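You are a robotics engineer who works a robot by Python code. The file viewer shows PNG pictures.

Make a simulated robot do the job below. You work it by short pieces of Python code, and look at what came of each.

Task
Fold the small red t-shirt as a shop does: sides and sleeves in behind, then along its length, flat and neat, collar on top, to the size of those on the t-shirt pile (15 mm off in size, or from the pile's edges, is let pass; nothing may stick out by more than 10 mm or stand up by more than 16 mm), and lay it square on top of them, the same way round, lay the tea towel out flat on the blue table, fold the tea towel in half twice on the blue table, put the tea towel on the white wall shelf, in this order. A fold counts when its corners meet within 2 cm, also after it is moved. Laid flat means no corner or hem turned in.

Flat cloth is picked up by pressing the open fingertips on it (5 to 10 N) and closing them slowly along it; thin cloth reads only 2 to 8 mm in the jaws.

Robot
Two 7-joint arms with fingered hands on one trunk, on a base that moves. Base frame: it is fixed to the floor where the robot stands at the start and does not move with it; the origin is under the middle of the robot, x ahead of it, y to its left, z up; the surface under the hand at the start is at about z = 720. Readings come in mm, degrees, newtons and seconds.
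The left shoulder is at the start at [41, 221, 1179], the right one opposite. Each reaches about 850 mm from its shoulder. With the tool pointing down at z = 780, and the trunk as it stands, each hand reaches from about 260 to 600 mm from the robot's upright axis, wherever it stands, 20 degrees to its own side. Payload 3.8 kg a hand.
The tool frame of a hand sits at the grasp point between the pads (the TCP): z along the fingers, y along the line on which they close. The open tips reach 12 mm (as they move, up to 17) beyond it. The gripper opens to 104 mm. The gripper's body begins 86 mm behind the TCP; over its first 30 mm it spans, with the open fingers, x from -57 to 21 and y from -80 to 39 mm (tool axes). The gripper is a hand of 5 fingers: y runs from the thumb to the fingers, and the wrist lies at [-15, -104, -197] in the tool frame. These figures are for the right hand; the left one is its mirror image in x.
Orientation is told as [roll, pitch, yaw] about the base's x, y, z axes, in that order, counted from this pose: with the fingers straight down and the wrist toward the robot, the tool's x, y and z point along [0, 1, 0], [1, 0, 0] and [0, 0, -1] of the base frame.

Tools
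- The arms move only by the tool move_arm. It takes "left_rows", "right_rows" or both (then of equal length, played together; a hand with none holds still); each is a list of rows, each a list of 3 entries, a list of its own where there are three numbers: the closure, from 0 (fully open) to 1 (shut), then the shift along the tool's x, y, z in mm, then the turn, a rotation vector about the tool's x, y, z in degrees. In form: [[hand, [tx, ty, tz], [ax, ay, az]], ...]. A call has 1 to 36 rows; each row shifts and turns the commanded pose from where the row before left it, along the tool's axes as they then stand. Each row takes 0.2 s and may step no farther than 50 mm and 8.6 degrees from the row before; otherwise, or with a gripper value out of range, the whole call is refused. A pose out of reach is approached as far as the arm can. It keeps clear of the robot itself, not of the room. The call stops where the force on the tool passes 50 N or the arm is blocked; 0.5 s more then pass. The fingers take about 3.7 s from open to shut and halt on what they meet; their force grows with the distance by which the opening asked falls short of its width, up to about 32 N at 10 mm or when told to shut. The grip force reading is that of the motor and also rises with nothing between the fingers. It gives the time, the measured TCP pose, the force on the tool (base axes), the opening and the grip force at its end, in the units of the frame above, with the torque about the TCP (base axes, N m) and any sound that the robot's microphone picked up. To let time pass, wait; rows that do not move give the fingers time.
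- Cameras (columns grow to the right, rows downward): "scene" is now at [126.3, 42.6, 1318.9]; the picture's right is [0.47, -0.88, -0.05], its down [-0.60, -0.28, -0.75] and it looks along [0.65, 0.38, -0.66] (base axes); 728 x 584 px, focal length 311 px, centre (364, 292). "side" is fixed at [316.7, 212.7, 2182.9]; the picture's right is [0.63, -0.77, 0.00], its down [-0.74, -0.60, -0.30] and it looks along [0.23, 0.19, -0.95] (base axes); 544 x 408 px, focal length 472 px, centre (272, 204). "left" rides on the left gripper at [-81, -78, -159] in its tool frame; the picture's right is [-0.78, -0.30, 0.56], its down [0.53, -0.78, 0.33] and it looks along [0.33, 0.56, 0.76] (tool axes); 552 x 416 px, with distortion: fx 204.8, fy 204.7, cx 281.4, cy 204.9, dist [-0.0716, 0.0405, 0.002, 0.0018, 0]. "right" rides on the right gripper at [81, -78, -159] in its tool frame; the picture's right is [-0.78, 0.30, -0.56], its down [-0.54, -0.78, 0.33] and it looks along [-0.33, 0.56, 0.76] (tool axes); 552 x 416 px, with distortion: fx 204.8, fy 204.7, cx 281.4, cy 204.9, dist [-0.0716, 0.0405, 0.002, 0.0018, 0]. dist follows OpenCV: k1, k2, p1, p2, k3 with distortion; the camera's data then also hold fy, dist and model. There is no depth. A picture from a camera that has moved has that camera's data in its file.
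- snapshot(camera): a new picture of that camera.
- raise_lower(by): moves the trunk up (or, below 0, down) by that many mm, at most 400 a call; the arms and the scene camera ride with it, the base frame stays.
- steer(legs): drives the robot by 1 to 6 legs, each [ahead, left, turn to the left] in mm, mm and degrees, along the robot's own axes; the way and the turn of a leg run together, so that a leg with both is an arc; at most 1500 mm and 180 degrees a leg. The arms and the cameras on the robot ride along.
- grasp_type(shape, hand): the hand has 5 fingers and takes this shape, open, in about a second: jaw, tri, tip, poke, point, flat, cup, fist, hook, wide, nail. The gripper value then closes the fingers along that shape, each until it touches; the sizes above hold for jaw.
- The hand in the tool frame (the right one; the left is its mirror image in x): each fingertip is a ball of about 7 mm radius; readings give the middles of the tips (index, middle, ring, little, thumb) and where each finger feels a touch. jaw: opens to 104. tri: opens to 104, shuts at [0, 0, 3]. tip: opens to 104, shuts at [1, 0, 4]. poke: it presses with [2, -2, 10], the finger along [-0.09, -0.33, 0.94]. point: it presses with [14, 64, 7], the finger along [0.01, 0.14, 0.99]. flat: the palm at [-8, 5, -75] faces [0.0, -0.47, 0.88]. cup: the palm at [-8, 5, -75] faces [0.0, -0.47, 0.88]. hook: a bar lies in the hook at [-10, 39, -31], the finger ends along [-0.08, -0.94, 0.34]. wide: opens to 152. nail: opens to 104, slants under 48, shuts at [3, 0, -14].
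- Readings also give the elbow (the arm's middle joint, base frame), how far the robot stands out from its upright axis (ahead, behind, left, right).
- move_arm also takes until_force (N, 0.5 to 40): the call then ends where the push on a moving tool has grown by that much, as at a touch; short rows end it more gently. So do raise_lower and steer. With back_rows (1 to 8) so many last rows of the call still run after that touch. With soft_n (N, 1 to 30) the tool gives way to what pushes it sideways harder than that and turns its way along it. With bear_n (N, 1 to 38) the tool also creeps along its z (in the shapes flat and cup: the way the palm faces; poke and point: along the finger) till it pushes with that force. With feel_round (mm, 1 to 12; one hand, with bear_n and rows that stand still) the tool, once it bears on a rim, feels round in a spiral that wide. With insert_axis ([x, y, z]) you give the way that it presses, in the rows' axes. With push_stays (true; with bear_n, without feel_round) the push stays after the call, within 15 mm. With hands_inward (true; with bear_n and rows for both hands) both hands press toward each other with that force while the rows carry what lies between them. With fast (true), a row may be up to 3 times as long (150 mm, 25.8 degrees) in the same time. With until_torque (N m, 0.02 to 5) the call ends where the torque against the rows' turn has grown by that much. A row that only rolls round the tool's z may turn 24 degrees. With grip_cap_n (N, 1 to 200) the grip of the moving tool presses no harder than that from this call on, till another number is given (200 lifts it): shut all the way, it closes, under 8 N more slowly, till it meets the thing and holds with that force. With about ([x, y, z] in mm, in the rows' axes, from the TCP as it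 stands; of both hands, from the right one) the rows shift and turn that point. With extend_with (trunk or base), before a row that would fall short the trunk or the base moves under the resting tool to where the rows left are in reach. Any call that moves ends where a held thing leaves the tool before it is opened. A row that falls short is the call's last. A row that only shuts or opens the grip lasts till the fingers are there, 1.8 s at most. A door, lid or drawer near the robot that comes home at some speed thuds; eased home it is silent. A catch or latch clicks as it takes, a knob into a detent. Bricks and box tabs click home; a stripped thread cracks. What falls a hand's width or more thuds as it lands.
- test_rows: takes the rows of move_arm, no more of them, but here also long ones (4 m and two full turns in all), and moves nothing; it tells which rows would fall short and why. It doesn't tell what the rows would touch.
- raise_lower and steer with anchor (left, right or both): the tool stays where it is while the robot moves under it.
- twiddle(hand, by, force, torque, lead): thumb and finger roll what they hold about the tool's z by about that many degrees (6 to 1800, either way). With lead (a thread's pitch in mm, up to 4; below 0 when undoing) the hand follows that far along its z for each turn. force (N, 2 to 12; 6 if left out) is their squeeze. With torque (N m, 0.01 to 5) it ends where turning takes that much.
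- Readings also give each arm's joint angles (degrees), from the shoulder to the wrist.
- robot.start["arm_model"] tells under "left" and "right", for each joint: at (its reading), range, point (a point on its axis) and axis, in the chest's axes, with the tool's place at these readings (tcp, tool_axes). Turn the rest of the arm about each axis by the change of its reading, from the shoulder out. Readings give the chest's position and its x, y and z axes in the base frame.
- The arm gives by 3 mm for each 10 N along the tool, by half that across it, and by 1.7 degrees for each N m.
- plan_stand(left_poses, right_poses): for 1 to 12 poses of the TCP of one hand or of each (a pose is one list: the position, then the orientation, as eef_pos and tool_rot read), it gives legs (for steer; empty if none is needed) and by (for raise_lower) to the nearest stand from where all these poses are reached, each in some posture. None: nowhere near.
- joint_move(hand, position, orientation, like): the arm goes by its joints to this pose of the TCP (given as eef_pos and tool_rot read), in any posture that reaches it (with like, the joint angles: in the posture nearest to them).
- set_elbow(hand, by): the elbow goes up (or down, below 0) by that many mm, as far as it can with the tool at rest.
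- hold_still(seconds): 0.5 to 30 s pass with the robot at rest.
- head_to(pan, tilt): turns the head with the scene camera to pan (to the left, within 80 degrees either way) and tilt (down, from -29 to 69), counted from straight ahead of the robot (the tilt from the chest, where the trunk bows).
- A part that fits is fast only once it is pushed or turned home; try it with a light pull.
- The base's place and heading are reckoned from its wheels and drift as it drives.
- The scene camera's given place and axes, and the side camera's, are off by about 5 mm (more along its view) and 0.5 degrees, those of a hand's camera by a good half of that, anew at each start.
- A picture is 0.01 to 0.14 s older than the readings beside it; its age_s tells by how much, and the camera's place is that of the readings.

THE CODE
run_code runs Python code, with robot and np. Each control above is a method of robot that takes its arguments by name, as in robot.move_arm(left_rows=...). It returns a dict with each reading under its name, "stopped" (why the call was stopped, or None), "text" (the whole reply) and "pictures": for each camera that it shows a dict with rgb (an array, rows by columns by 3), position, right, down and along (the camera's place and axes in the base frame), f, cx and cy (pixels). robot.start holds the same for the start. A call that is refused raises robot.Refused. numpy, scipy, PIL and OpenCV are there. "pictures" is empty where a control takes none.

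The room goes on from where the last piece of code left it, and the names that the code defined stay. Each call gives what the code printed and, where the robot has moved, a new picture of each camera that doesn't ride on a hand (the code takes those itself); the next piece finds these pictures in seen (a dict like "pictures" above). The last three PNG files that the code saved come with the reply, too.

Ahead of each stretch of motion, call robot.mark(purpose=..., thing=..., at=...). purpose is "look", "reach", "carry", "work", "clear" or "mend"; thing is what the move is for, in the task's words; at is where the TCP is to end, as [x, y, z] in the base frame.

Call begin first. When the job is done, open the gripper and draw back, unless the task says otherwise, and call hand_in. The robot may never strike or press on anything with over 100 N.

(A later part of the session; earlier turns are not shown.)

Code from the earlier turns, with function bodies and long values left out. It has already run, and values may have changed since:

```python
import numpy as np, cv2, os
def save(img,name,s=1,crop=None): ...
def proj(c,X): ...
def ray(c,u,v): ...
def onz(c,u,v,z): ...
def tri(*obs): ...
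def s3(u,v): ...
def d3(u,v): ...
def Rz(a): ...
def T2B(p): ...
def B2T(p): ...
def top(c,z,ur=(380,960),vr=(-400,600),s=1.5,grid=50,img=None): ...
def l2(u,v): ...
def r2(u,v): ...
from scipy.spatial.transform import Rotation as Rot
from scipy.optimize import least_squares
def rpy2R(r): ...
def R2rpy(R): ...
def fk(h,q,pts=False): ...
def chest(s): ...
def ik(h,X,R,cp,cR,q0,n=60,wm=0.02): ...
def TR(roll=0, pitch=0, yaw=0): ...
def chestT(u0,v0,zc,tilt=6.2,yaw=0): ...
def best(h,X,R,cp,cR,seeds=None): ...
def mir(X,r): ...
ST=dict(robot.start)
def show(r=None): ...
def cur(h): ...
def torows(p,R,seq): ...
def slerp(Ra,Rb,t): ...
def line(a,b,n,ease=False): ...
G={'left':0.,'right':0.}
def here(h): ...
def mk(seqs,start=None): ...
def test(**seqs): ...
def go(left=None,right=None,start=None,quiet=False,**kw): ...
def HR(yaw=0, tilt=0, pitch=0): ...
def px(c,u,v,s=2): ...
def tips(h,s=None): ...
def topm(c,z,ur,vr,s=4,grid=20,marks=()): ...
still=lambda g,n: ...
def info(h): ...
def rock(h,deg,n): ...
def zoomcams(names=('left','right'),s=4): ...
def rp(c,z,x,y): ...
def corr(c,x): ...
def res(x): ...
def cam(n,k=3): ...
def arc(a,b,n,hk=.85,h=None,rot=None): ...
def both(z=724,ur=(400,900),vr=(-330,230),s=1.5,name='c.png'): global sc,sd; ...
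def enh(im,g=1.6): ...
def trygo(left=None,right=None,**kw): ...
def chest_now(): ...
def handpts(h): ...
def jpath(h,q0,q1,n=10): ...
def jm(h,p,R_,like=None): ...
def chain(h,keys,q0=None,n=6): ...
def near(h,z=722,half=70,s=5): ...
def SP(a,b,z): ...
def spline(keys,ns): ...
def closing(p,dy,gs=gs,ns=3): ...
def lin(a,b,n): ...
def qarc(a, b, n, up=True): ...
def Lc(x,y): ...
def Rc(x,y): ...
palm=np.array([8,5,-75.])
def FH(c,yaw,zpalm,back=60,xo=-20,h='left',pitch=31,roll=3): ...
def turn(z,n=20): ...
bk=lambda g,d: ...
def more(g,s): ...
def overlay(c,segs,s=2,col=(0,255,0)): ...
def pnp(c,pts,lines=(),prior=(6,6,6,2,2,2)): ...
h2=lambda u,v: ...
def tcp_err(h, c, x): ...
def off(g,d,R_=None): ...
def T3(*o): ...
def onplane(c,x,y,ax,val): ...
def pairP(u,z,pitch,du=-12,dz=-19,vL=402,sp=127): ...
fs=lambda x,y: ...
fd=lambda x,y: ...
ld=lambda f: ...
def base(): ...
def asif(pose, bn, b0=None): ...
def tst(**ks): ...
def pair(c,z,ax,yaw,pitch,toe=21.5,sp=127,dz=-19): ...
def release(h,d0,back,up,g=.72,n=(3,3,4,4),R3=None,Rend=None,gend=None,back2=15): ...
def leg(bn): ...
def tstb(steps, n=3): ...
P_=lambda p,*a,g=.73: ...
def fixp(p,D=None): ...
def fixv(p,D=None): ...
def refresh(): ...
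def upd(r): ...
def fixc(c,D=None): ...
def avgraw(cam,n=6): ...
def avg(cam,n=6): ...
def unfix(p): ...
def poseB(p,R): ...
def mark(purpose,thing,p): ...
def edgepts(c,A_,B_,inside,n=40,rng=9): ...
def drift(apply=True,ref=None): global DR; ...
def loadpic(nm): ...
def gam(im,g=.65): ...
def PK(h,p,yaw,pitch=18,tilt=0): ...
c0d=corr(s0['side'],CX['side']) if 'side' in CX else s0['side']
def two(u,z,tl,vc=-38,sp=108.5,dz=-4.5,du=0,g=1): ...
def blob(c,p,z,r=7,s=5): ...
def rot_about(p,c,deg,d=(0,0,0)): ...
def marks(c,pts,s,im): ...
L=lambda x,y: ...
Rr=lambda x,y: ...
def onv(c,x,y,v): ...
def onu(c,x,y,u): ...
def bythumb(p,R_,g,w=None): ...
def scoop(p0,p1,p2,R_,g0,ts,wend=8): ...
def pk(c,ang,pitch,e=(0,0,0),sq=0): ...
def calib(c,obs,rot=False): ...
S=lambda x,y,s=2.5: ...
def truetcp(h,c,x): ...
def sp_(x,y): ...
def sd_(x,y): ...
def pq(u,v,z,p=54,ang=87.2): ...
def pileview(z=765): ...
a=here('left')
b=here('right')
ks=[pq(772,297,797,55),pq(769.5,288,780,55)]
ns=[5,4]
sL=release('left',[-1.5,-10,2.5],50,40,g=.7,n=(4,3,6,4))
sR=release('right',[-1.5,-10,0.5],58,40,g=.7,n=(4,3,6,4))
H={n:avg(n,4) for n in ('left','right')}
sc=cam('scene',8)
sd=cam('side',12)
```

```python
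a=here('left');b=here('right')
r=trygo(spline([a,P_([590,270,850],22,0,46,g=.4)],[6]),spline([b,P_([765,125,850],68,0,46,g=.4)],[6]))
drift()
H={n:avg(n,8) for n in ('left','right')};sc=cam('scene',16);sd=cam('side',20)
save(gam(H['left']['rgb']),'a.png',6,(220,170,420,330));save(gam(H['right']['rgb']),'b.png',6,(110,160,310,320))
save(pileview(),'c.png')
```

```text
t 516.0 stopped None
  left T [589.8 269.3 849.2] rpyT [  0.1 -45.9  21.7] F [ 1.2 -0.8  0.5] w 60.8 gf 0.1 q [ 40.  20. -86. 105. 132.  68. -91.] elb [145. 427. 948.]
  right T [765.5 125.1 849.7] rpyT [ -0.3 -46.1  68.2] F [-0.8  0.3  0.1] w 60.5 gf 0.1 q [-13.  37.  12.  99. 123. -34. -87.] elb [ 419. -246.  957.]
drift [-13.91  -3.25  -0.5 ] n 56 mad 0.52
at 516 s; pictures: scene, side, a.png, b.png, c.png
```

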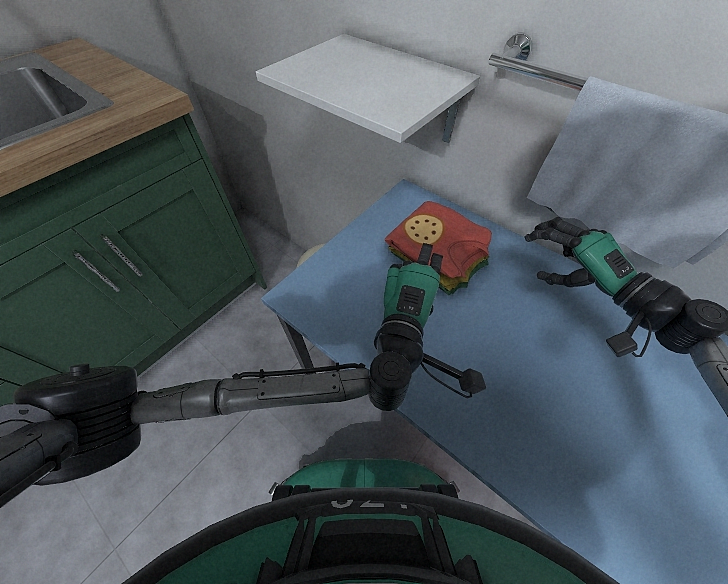

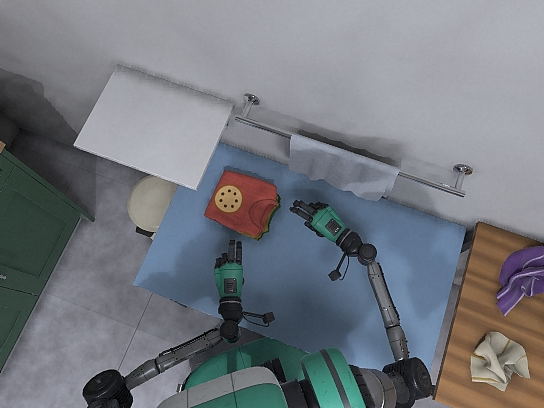

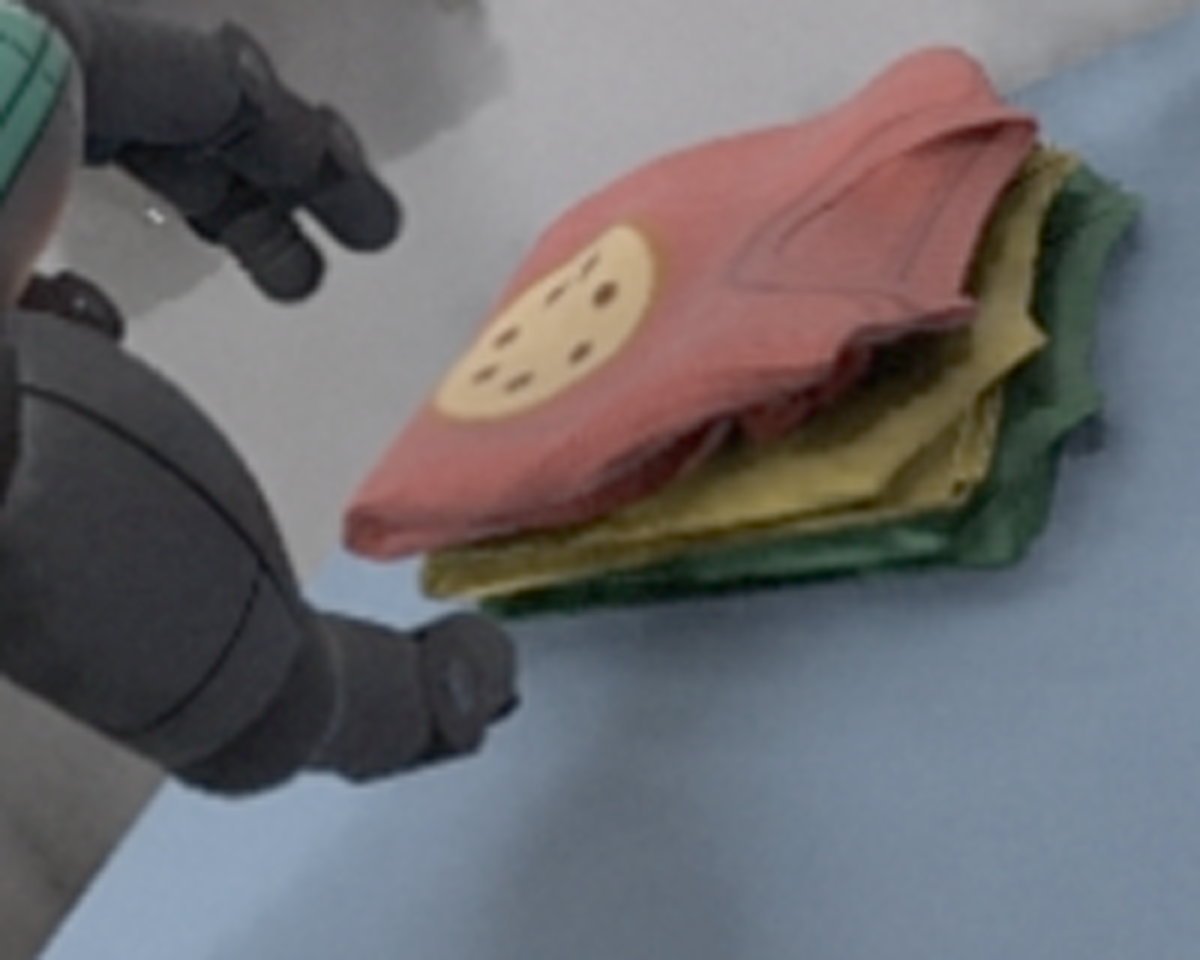

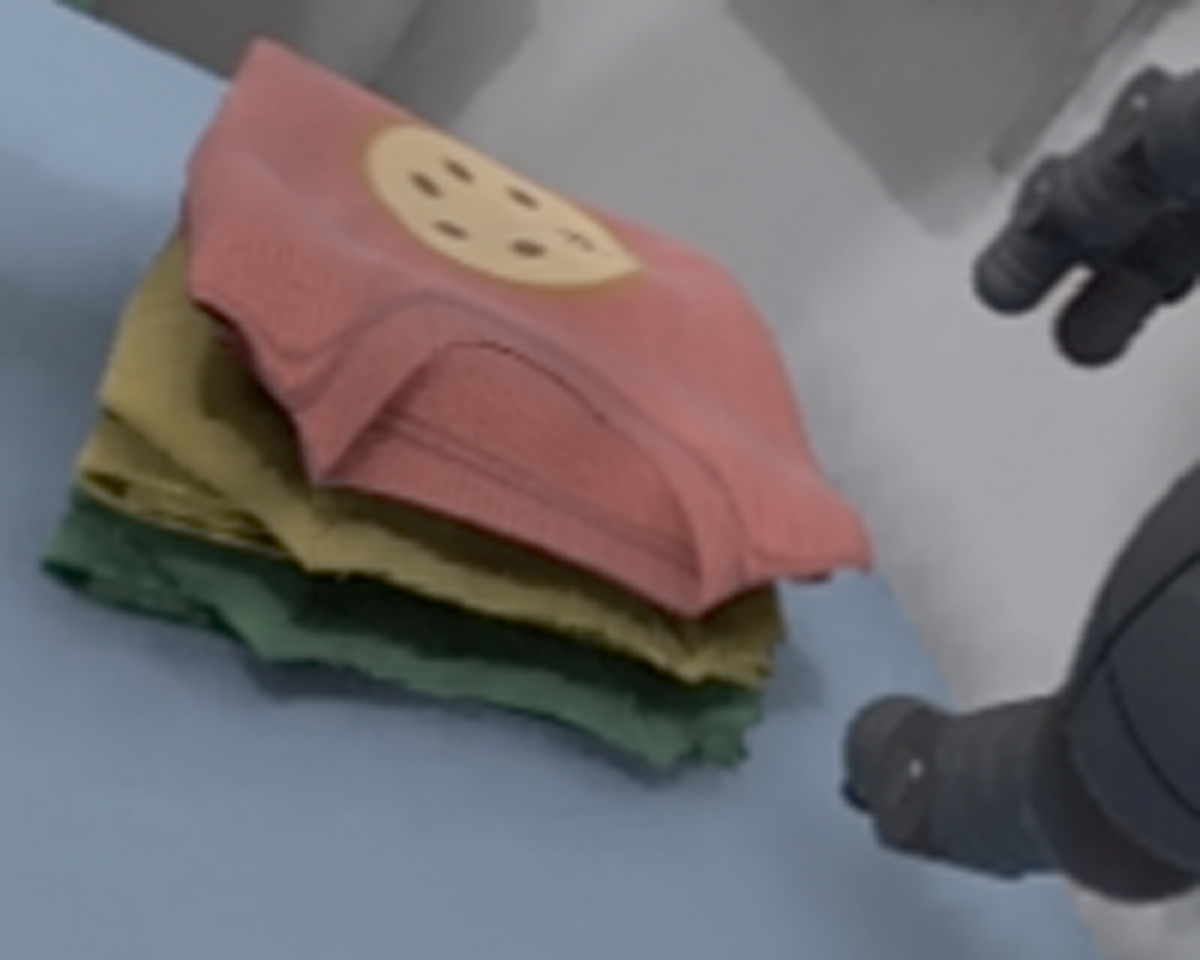

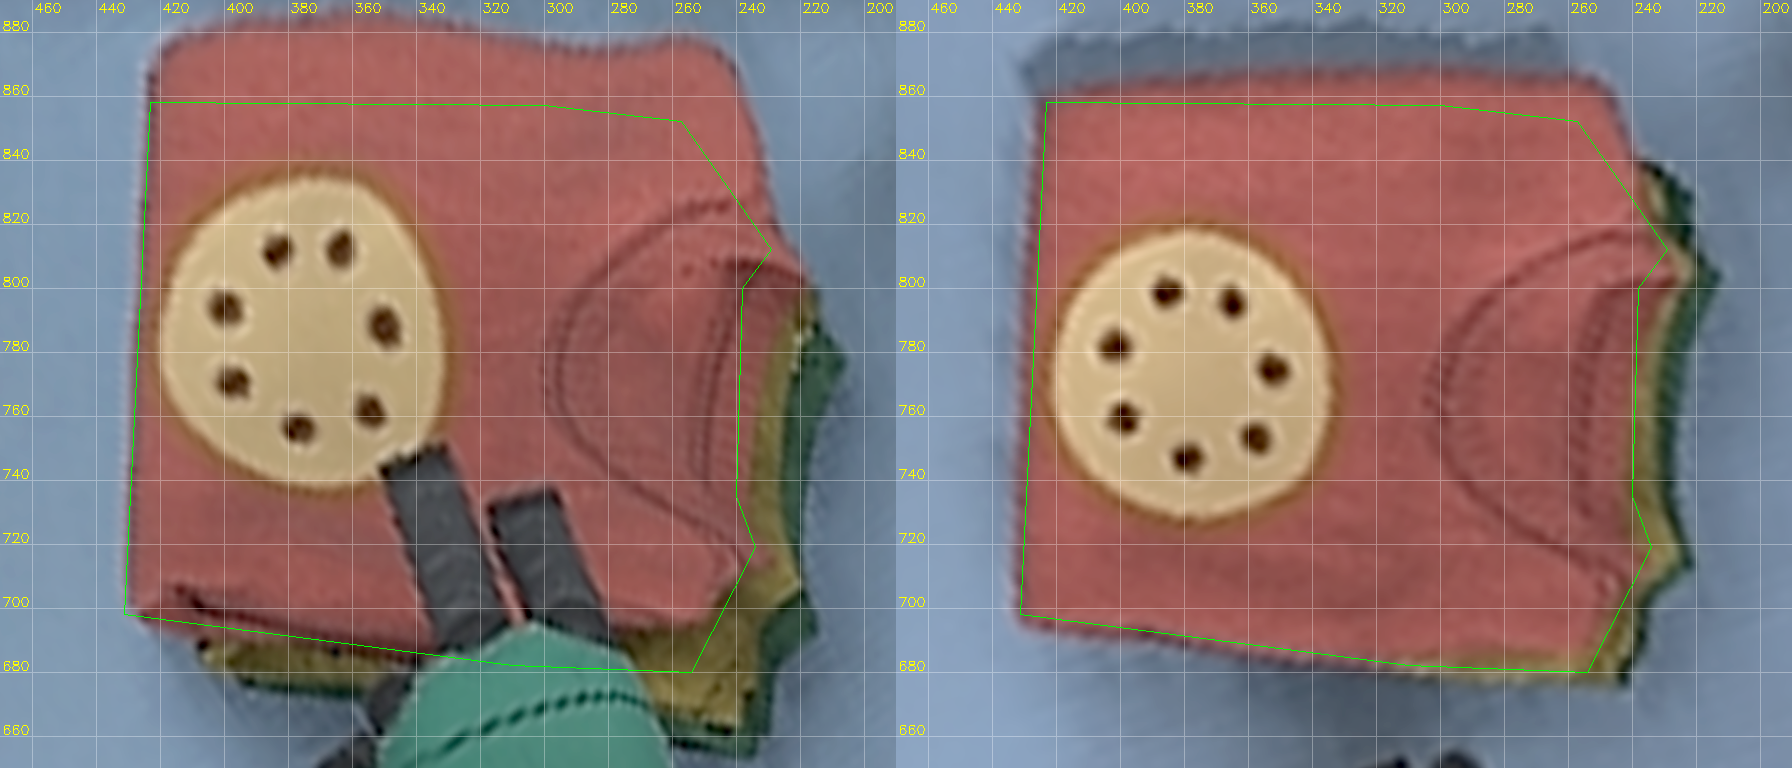

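```python
def bundle(cs,feats,fixed=('side',),sp=6,sr=.6,known={}):
    names=[n for n in cs if n not in fixed];fn=list(feats)
    def mkc(n,x):
        c=cs[n];d=dict(c);d['position']=np.array(c['position'])+T2B(x[:3]);Q=Rot.from_rotvec(np.radians(x[3:])).as_matrix()
        for k in ('right','down','along'): d[k]=Q@np.array(c[k])
        return d
    X0=[]
    for f_ in fn:
        if f_ in known: X0.append(np.array(known[f_],float));continue
        A_=np.zeros((3,3));b_=np.zeros(3)
        for n,p in feats[f_].items():
            o,d=ray(cs[n],*p);M=np.eye(3)-np.outer(d,d);A_+=M;b_+=M@o
        X0.append(B2T(np.linalg.solve(A_,b_)))
    def f(x):
        C={n:cs[n] for n in fixed};o=[]
        for i,n in enumerate(names): C[n]=mkc(n,x[6*i:6*i+6]);o+=list(x[6*i:6*i+3]/sp)+list(x[6*i+3:6*i+6]/sr)
        P=x[6*len(names):].reshape(-1,3)
        for j,f_ in enumerate(fn):
            for n,p in feats[f_].items(): o+=list((proj(C[n],T2B(P[j]))-np.array(p))/.6)
            if f_ in known: o+=list((P[j]-known[f_])/1.5)
        return np.array(o)
    s=least_squares(f,np.r_[np.zeros(6*len(names)),np.ravel(X0)],loss='soft_l1')
    C={n:cs[n] for n in fixed}
    for i,n in enumerate(names): C[n]=mkc(n,s.x[6*i:6*i+6]);print(n,s.x[6*i:6*i+6].round(1))
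    P=s.x[6*len(names):].reshape(-1,3)
    for j,f_ in enumerate(fn): print(f_,P[j].round(1),{n:round(float(np.linalg.norm(proj(C[n],T2B(P[j]))-np.array(p))),1) for n,p in feats[f_].items()})
    return C,dict(zip(fn,P))
cp_=lambda x0,y0,s:(lambda x,y:((x+.5)/s-.5+x0,(y+.5)/s-.5+y0))
Lp=cp_(220,170,6);Rp=cp_(110,160,6);Dp=lambda u,v:tuple(proj(sd,T2B([u,v,765])));Sp=lambda u,v:tuple(proj(sc,T2B([u,v,765])))
F={}
for i,(l,r_,d,s_) in enumerate(zip([(517,383),(485,375),(506,337),(555,295),(588,266),(604,293),(580,352)],[(425,185),(458,169),(520,196),(571,235),(586,244),(526,247),(450,230)],[(747,379),(759,399),(782,402),(799,385),(796,365),(774,352),(753,357)],[(756,377),(770,397),(793,399),(812,383),(812,364),(788,350),(761,354)])):
    F['dot%d'%i]=dict(left=Lp(*l),right=Rp(*r_),side=Dp(*blob(sd,d,765)[:2]),scene=Sp(*blob(sc,s_,765)[:2]))
F['redNeckN']=dict(left=Lp(972,308),right=Rp(320,484),scene=Sp(714,231))
F['redNeckF']=dict(left=Lp(1036,125),right=Rp(697,615),scene=Sp(800,217),side=Dp(802,227))
F['yelNeckN']=dict(left=Lp(1045,343),right=Rp(310,570),scene=Sp(703,220))
F['yelNeckF']=dict(left=Lp(1080,160),right=Rp(695,682))
F['grnNeckN']=dict(left=Lp(1100,405),right=Rp(265,660),scene=Sp(692,215),side=Dp(714,221))
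F['grnNeckF']=dict(left=Lp(1141,200),right=Rp(660,768),scene=Sp(777,206),side=Dp(804,213))
F['redShF']=dict(left=Lp(968,58),right=Rp(868,565),scene=Sp(873,243),side=Dp(865,250))
F['redShN']=dict(left=Lp(835,362),right=Rp(192,297),scene=Sp(695,256),side=Dp(688,258))
F['redFoldN']=dict(left=Lp(350,512),right=Rp(258,40),side=Dp(697,433))
F['collarFront']=dict(left=Lp(725,280),right=Rp(440,290),side=Dp(763,303),scene=Sp(772,299))
F['yelShN']=dict(left=Lp(875,503),right=Rp(103,408))
CC,PP=bundle(dict(side=sd,scene=sc,left=H['left'],right=H['right']),F)
```

```text
scene [ 1.3  0.1 -0.7  0.1 -0.1  0.6]
left [-2.6  2.7 -3.7 -0.3  0.1 -0.3]
right [9.3 8.5 5.9 0.4 0.  0.9]
dot0 [743.6 377.  779. ] {'left': 0.5, 'right': 0.3, 'side': 0.3, 'scene': 0.1}
dot1 [755.  395.8 781.4] {'left': 0.3, 'right': 0.3, 'side': 0.2, 'scene': 0.1}
dot2 [777.4 397.9 781.7] {'left': 0.1, 'right': 0.2, 'side': 0.2, 'scene': 0.1}
dot3 [793.  381.9 782.7] {'left': 0.1, 'right': 0.2, 'side': 0.1, 'scene': 0.1}
dot4 [788.7 360.7 788.7] {'left': 0.2, 'right': 0.4, 'side': 0.2, 'scene': 0.2}
dot5 [769.  348.8 784.8] {'left': 0.2, 'right': 0.2, 'side': 0.1, 'scene': 0.1}
dot6 [750.1 355.6 777.6] {'left': 0.4, 'right': 0.3, 'side': 0.2, 'scene': 0.1}
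redNeckN [716.  236.1 764.3] {'left': 0.9, 'right': 0.7, 'scene': 0.2}
redNeckF [802.9 224.3 764.7] {'left': 0.5, 'right': 0.3, 'scene': 0.5, 'side': 0.9}
yelNeckN [720.7 228.2 748.8] {'left': 0.1, 'right': 0.4, 'scene': 1.1}
yelNeckF [813.9 222.6 746.6] {'left': 0.3, 'right': 0.2}
grnNeckN [722.4 225.4 728.4] {'left': 0.5, 'right': 0.0, 'scene': 0.5, 'side': 0.4}
grnNeckF [815.4 215.5 726.5] {'left': 0.5, 'right': 0.4, 'scene': 0.2, 'side': 0.2}
redShF [861.4 248.2 775.8] {'left': 2.5, 'right': 0.7, 'scene': 0.3, 'side': 0.2}
redShN [682.9 255.8 782.1] {'left': 1.1, 'right': 0.3, 'scene': 1.1, 'side': 0.4}
redFoldN [694.3 423.8 781.9] {'left': 1.2, 'right': 0.4, 'side': 1.7}
collarFront [738.2 294.6 786.5] {'left': 0.4, 'right': 1.9, 'side': 6.0, 'scene': 5.0}
yelShN [681.8 265.6 747.1] {'left': 0.4, 'right': 0.3}
at 516 s; pictures: none, as the robot has not moved
```

```python
s0d=c0d
im0=enh(top(s0d,727,(650,890),(190,470),3.2,20),1.3);im1=enh(top(sd,727,(650,890),(190,470),3.2,20),1.3)
save(np.hstack([im0,im1]),'a.png')
for n,p,zs in [('red',(343,522),(765,770,775)),('yel',(420,575),(745,750,755)),('grn',(480,606),(725,730))]:
    print(n,[onu(CC['left'],*Lp(*p),u).round(1) for u in (695,700,705)])
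save(gam(H['left']['rgb']),'b.png',14,(265,235,335,285));save(gam(sc['rgb']),'c.png',10,(375,190,505,300))
```

```text
red [array([695. , 427.1, 779.1]), array([700. , 433.2, 776.5]), array([705. , 439.2, 773.9])]
yel [array([695. , 414.5, 753.7]), array([700. , 420.2, 750.6]), array([705. , 426. , 747.4])]
grn [array([695. , 402. , 737.7]), array([700. , 407.5, 734.3]), array([705. , 413. , 730.8])]
at 516 s; pictures: a.png, b.png, c.png
```

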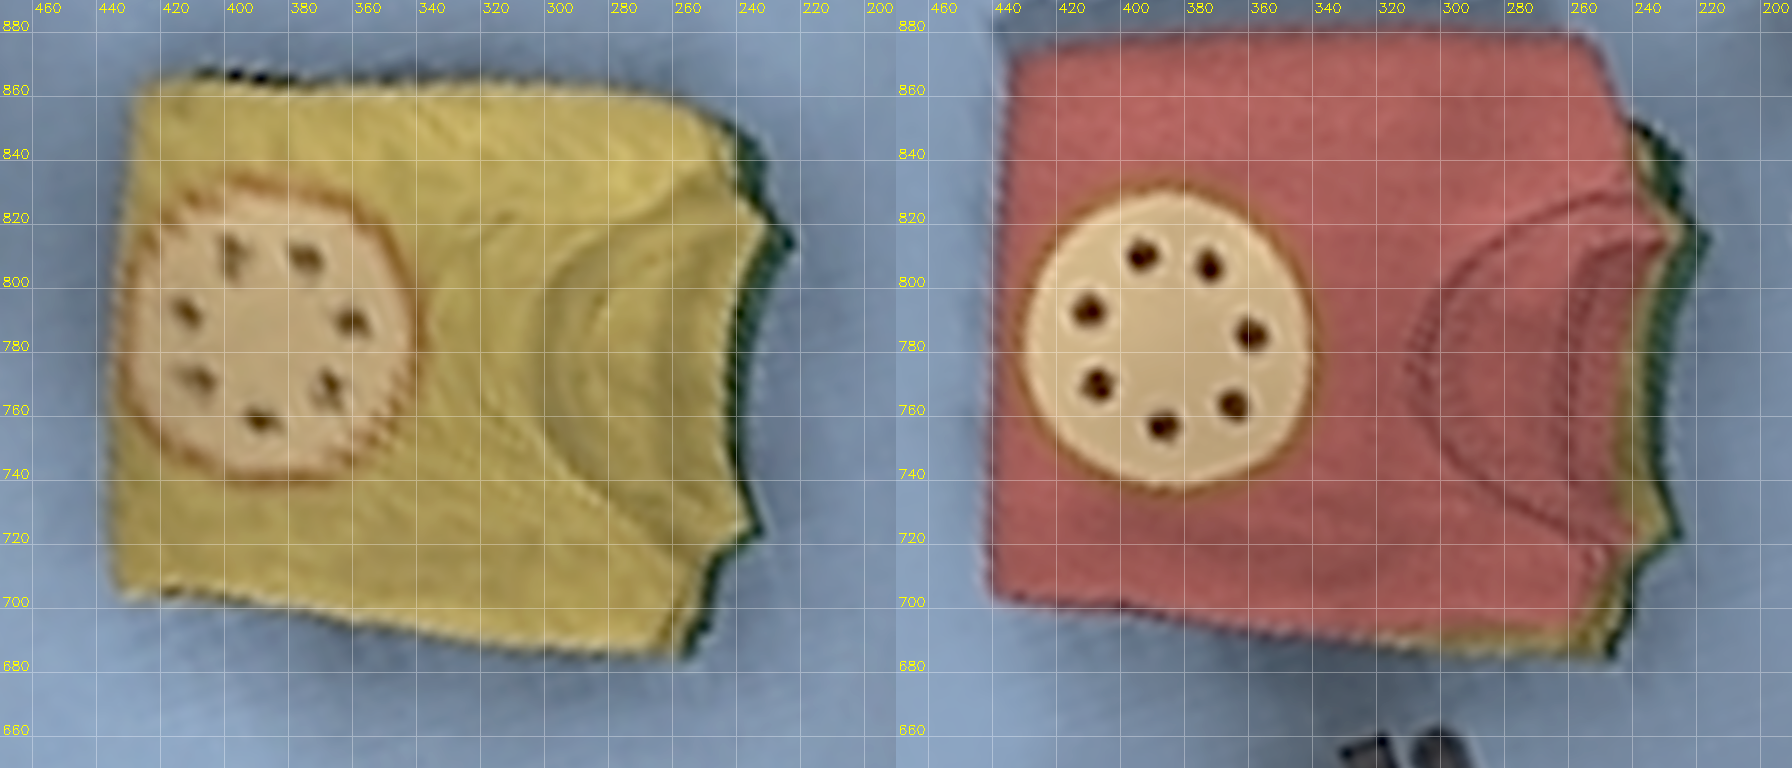

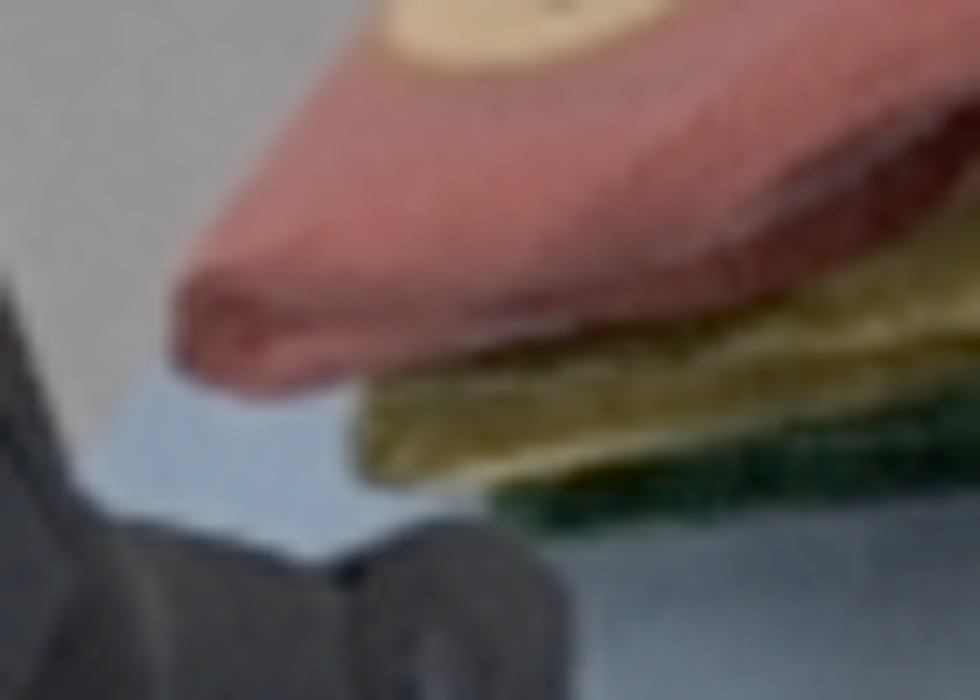

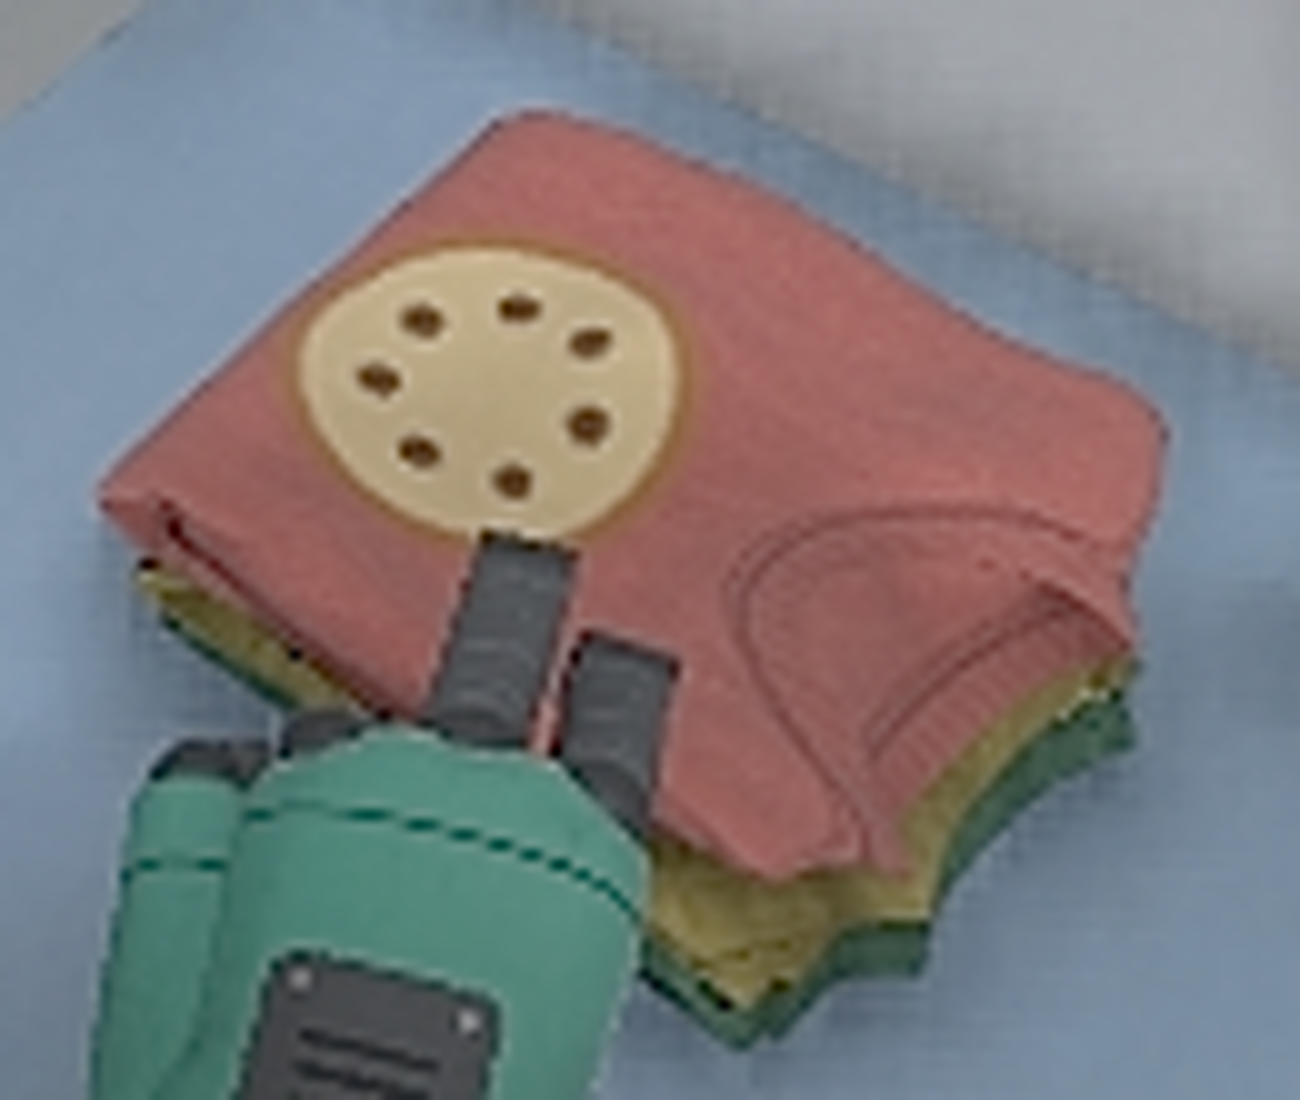

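```python
mark('work','small red t-shirt: pat flat and square on the pile',[770,320,790])
upd(robot.grasp_type(shape='flat',hand='left'));G['left']=0.
c0=np.array([778,322.])
k=FH(c0,18,793);ft=np.array(ST['left_fingertips']);print((k[0]+ft@k[1].T).round(1),(k[0]+k[1]@[15,-104,-197]).round(),(k[0]+k[1]@[-81,-78,-159]).round(),(k[0]+k[1]@palm).round());print(tips('left').round())
sL=spline([here('left'),FH(c0+[-25,-8],19,835),FH(c0,18,808)],[6,3])
print(robot.test_rows(**mk(dict(left=sL+[FH(c0,18,785),FH(c0+[-2,-10],18,785)])))['text'][:300])
```

```text
[[817.9 336.9 787.8]
 [820.9 360.5 789.3]
 [806.1 377.4 790.7]
 [774.3 392.2 788. ]
 [783.9 288.2 788.8]] [565. 278. 842.] [634. 201. 818.] [715. 322. 793.]
[[640. 283. 927.]
 [642. 307. 930.]
 [626. 323. 928.]
 [595. 337. 918.]
 [610. 233. 918.]]
every row is in reach
left fingertips at the last pose, as now bent (base frame): [[672.0, 588.0, 781.0], [666.0, 611.0, 782.0], [646.0, 623.0, 783.0], [611.0, 626.0, 782.0], [656.0, 531.0, 782.0]]
at 517 s; pictures: scene, side
```

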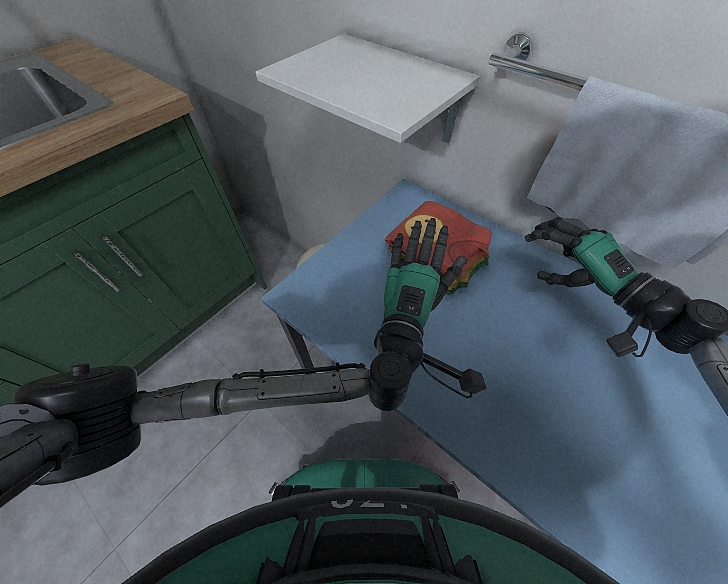

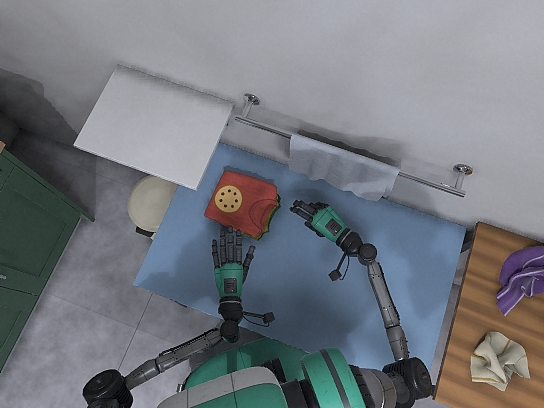

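```python
c0=np.array([786,316.])
sL=spline([here('left'),FH(c0+[-25,-5],19,832),FH(c0,18,792)],[6,4])
r=trygo(sL,quiet=True)
a=here('left');r=go([a]*5,bear_n=4,quiet=True);info('left');print(tips('left').round(1))
a=here('left');r=go(line(a,off(a,[-2,-11,0]),5,True)+[off(a,[-2,-11,0])],bear_n=3,quiet=True);info('left');show()
a=here('left')
r=trygo(spline([a,off(a,[-2,0,22]),P_([590,269,850],22,0,40,g=0)],[3,6]))
H={n:avg(n,8) for n in ('left','right')};sc=cam('scene',16);sd=cam('side',20)
save(gam(H['left']['rgb']),'a.png',6,(220,150,420,310));save(gam(H['right']['rgb']),'b.png',6,(110,160,310,320))
save(pileview(),'c.png')
```

```text
left Ftool [-1.1  1.1 -0.8] Mtool [ 0.09   0.098 -0.088] tips [[-11.2, 96.6, -25.7], [-40.7, 57.2, -46.9]] tipz [791.9 788.3] touch None
[[828.3 330.8 791.9]
 [832.5 356.3 792.1]
 [816.8 372.4 794.1]
 [784.7 385.7 786.5]
 [794.8 289.1 788.3]]
  left Ftool [ 0.3  1.9 -1.4] Mtool [ 0.153 -0.012 -0.103] tips [[-11.2, 96.6, -25.7], [-41.1, 56.8, -46.6]] tipz [790.1 786.2] touch None
t 522.4 stopped None
  left T [755.8 313.4 719.2] rpyT [  3.3 -30.8  16.3] F [0.8 0.5 2.2] w 95.9 gf 0.0 q [ 52. -16. -82.  30. 140.  31. -80.] elb [288. 316. 995.]
  right T [764.4 129.3 849.7] rpyT [ -0.3 -46.2  67.6] F [-0.7  0.   0.1] w 60.5 gf 0.1 q [-13.  37.  13.  99. 123. -34. -87.] elb [ 414. -239.  957.]
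t 524.9 stopped None
  left T [588.6 268.2 848.6] rpyT [ -0.2 -40.4  22.4] F [ 1.2 -0.7  0.2] w 95.9 gf 0.1 q [ 40.  18. -85. 107. 140.  70. -96.] elb [154. 432. 947.]
  right T [764.6 129.2 849.7] rpyT [ -0.3 -46.2  67.6] F [-1.  -0.3  0.3] w 60.5 gf 0.0 q [-13.  37.  13.  99. 123. -34. -87.] elb [ 414. -239.  957.]
at 525 s; pictures: scene, side, a.png, b.png, c.png
```

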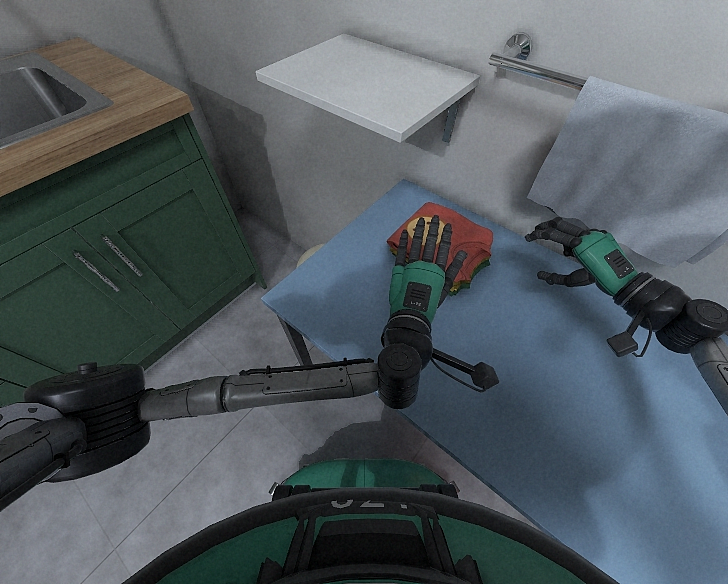

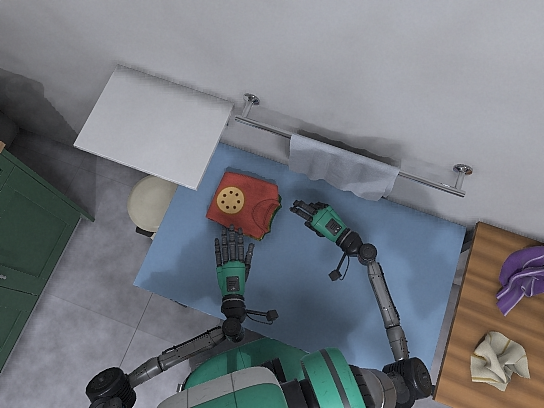

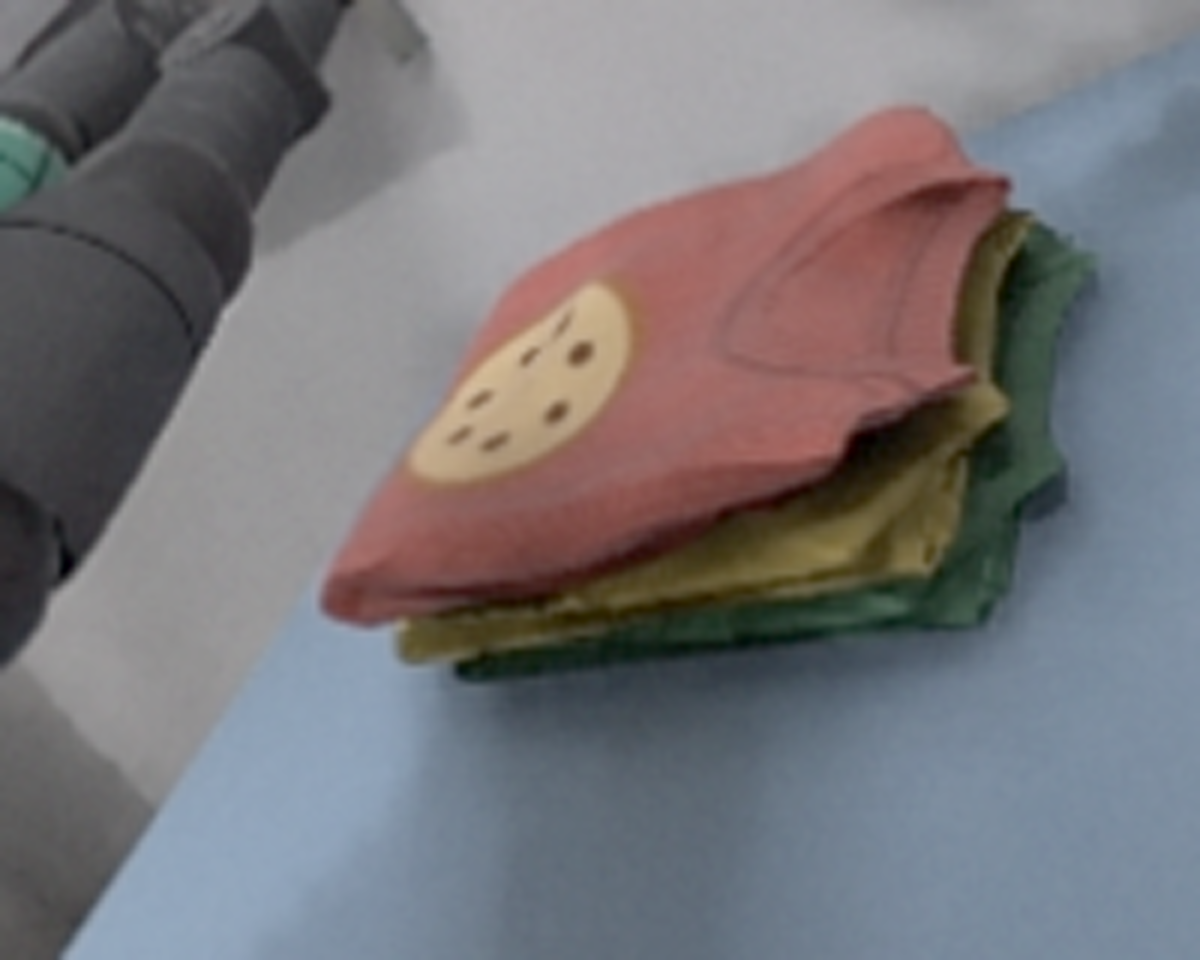

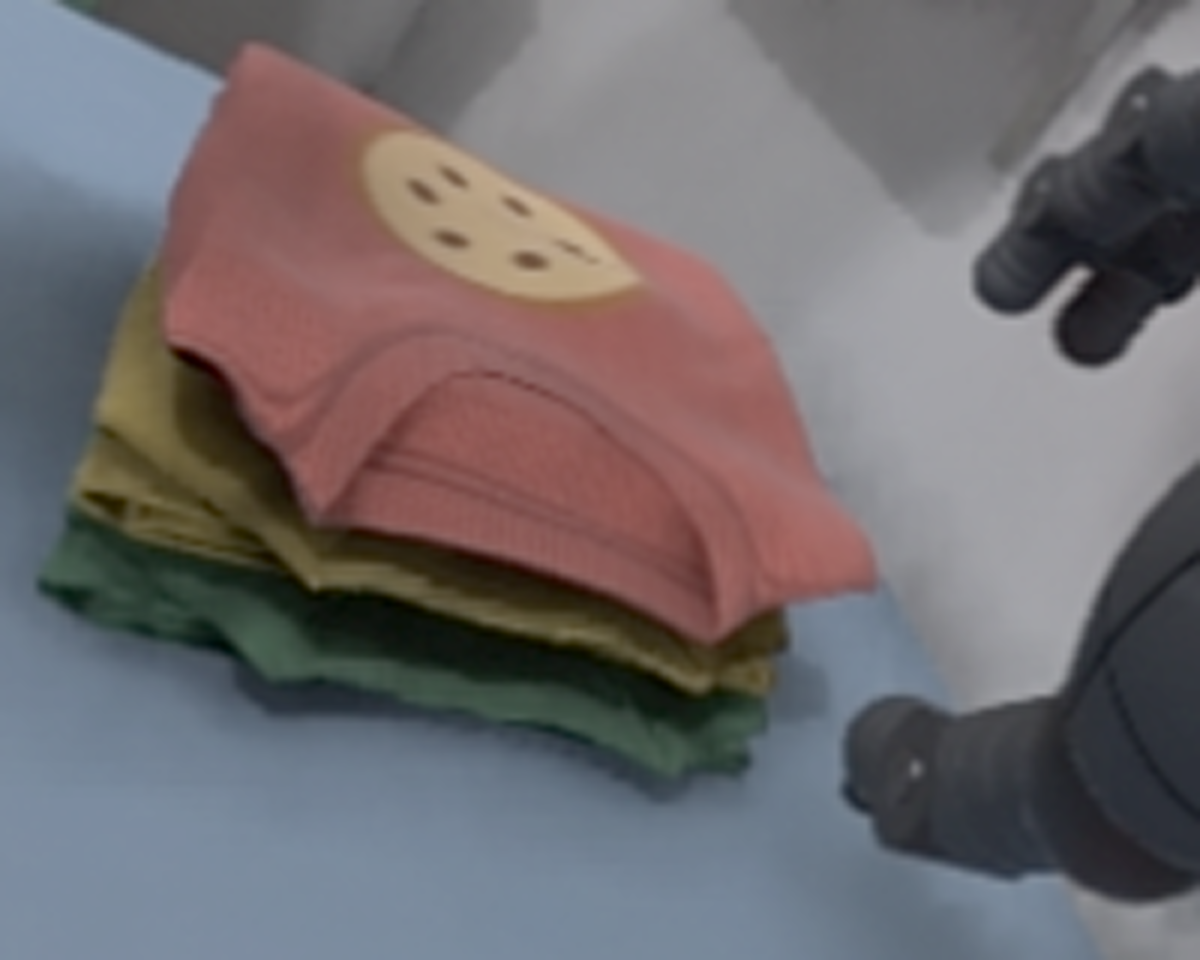

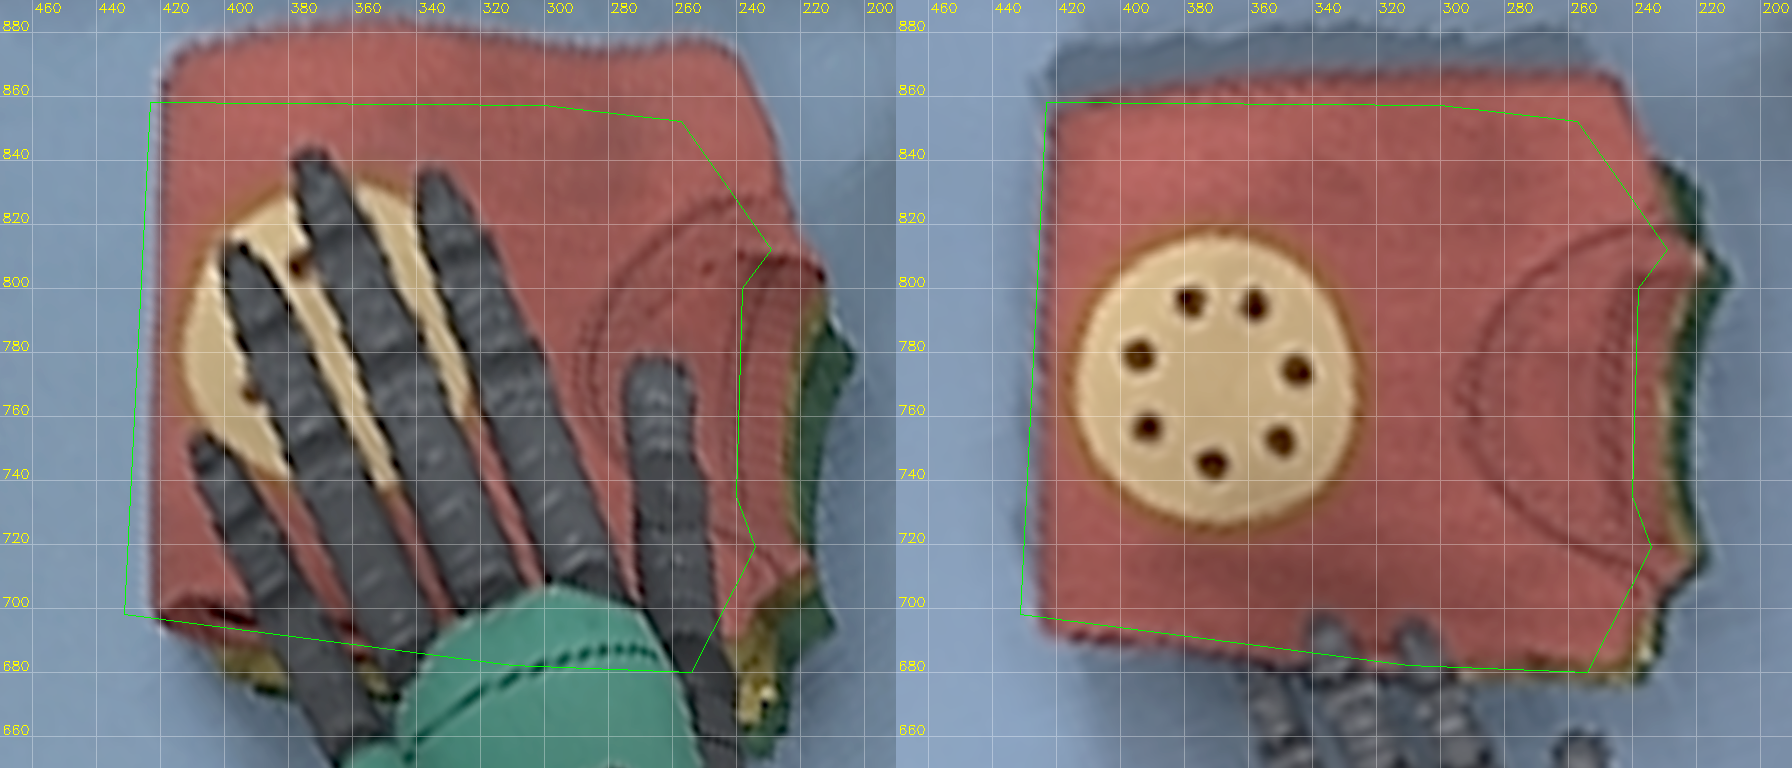

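```python
Lp=cp_(220,150,6);Rp=cp_(110,160,6)
F={}
for i,(l,r_,d) in enumerate(zip([(496,442),(460,436),(480,399),(528,357),(563,322),(581,353),(558,412)],[(421,191),(452,178),(516,207),(568,246),(587,257),(530,260),(452,239)],[(745,371),(757,391),(779,394),(796,378),(794,358),(774,345),(752,350)])):
    F['dot%d'%i]=dict(left=Lp(*l),right=Rp(*r_),side=Dp(*blob(sd,d,765)[:2]))
F['redNeckN']=dict(left=Lp(974,376),right=Rp(320,525),scene=Sp(714,217))
F['redNeckF']=dict(left=Lp(1009,183),right=Rp(715,643),scene=Sp(803,212))
F['yelNeckN']=dict(left=Lp(1008,410),right=Rp(315,588))
F['yelNeckF']=dict(left=Lp(1033,219),right=Rp(702,694))
F['grnNeckN']=dict(left=Lp(1066,470),right=Rp(275,680),scene=Sp(693,209),side=Dp(714,215))
F['grnNeckF']=dict(left=Lp(1097,262),right=Rp(665,779),scene=Sp(778,202),side=Dp(804,209))
F['redShF']=dict(left=Lp(935,115),right=Rp(875,583),scene=Sp(873,240),side=Dp(865,246))
F['redShN']=dict(left=Lp(838,462),right=Rp(166,343))
F['redFoldN']=dict(left=Lp(326,580),right=Rp(245,42),side=Dp(695,425))
F['yelShN']=dict(left=Lp(843,572),right=Rp(96,425))
CC,PP=bundle(dict(side=sd,scene=sc,left=H['left'],right=H['right']),F)
for n,p,u in [('red',(319,600),693),('yel',(395,638),699),('grn',(455,668),700)]:
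    print(n,[onu(CC['left'],*Lp(*p),u+d).round(1) for d in (-3,0,3)])
```

```text
scene [-0.5  1.7 -0.3  0.2  0.1  0.1]
left [-2.  -0.2 -3.8 -0.3  0.2  0.1]
right [ 4.3  9.   4.7  0.4 -0.2  0.3]
dot0 [741.1 368.5 778.6] {'left': 0.1, 'right': 0.0, 'side': 0.1}
dot1 [752.8 388.8 779.5] {'left': 0.3, 'right': 0.2, 'side': 0.2}
dot2 [775.6 391.3 778.8] {'left': 0.3, 'right': 0.3, 'side': 0.3}
dot3 [791.3 375.8 779.5] {'left': 0.2, 'right': 0.1, 'side': 0.2}
dot4 [788.5 353.7 786.8] {'left': 0.1, 'right': 0.1, 'side': 0.2}
dot5 [768.9 341.7 782.8] {'left': 0.1, 'right': 0.1, 'side': 0.1}
dot6 [749.  348.  776.6] {'left': 0.1, 'right': 0.1, 'side': 0.1}
redNeckN [713.5 222.  763.2] {'left': 0.5, 'right': 0.5, 'scene': 0.3}
redNeckF [806.5 217.9 761.2] {'left': 0.6, 'right': 0.3, 'scene': 0.3}
yelNeckN [719.4 221.7 748.8] {'left': 0.1, 'right': 0.0}
yelNeckF [814.9 219.7 744.6] {'left': 0.2, 'right': 0.2}
grnNeckN [722.  218.6 727.6] {'left': 0.6, 'right': 0.4, 'scene': 0.3, 'side': 0.4}
grnNeckF [815.  211.4 724.6] {'left': 0.1, 'right': 0.3, 'scene': 0.2, 'side': 0.5}
redShF [863.4 244.3 771.9] {'left': 2.6, 'right': 0.6, 'scene': 0.1, 'side': 0.4}
redShN [678.7 243.4 776.5] {'left': 0.5, 'right': 0.4}
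redFoldN [691.1 418.2 780.4] {'left': 1.2, 'right': 0.7, 'side': 1.0}
yelShN [679.3 258.4 746.9] {'left': 0.1, 'right': 0.1}
red [array([690. , 422.6, 775.3]), array([693. , 426.5, 773.4]), array([696. , 430.4, 771.6])]
yel [array([696. , 414.1, 749.7]), array([699. , 417.8, 747.6]), array([702. , 421.5, 745.4])]
grn [array([697. , 402.8, 732.1]), array([700. , 406.3, 729.7]), array([703. , 409.8, 727.3])]
at 525 s; pictures: none, as the robot has not moved
```

```python
mark('work','small red t-shirt: ease the far shoulder in',[836,255,772])
upd(robot.grasp_type(shape='poke',hand='right'));G['right']=0.
c0=np.array([768,340.])
sL=spline([here('left'),FH(c0+[-25,-5],19,830),FH(c0,18,789)],[6,4])
pR=PK('right',[843,252,766],52,36)
sR=spline([here('right'),PK('right',[830,235,815],54,38),PK('right',[843,252,792],52,36)],[7,3])
t=robot.test_rows(**mk(dict(left=sL+[sL[-1]]*2,right=sR+[pR,off(pR,[-12,0,-4])])))['text'];print(t[:300])
if t.startswith('every'):
    r=go(sL,sR,quiet=True)
    a=here('left');r=go([a]*5,bear_n=5);info('left')
    H={n:avg(n,6) for n in ('left','right')};sc=cam('scene',8);sd=cam('side',12)
    save(gam(H['right']['rgb']),'b.png',4,(100,110,380,330));save(near('right',768),'a.png');save(pileview(),'c.png')
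```

```text
every row is in reach
left fingertips at the last pose, as now bent (base frame): [[656.0, 611.0, 792.0], [652.0, 635.0, 794.0], [632.0, 646.0, 795.0], [597.0, 648.0, 791.0], [638.0, 560.0, 790.0]]
right fingertips at the last pose, as now bent (base frame): [[710.0, 521.0, 770.0], [709.0, 483.0, 80
t 530.4 stopped None
  left T [739.2 347.  716.1] rpyT [  3.7 -30.8  15.9] F [ 0.1 -0.3  3.6] w 0.0 gf 0.0 q [ 51.  -7. -82.  41. 143.  32. -84.] elb [267. 355. 983.]
  right T [839.6 245.  801.2] rpyT [  0.3 -36.   52. ] F [-0.5  0.1  0.4] w 0.0 gf 0.0 q [ 39.  56. -59.  83. 127.  11. -61.] elb [ 566. -175. 1034.]
  left Ftool [-0.1  1.9 -3.1] Mtool [ 0.131 -0.015 -0.106] tips [[-11.2, 96.6, -25.7], [-41.4, 56.0, -47.0]] tipz [787.  782.8] touch None
at 532 s; pictures: scene, side, b.png, a.png, c.png
```

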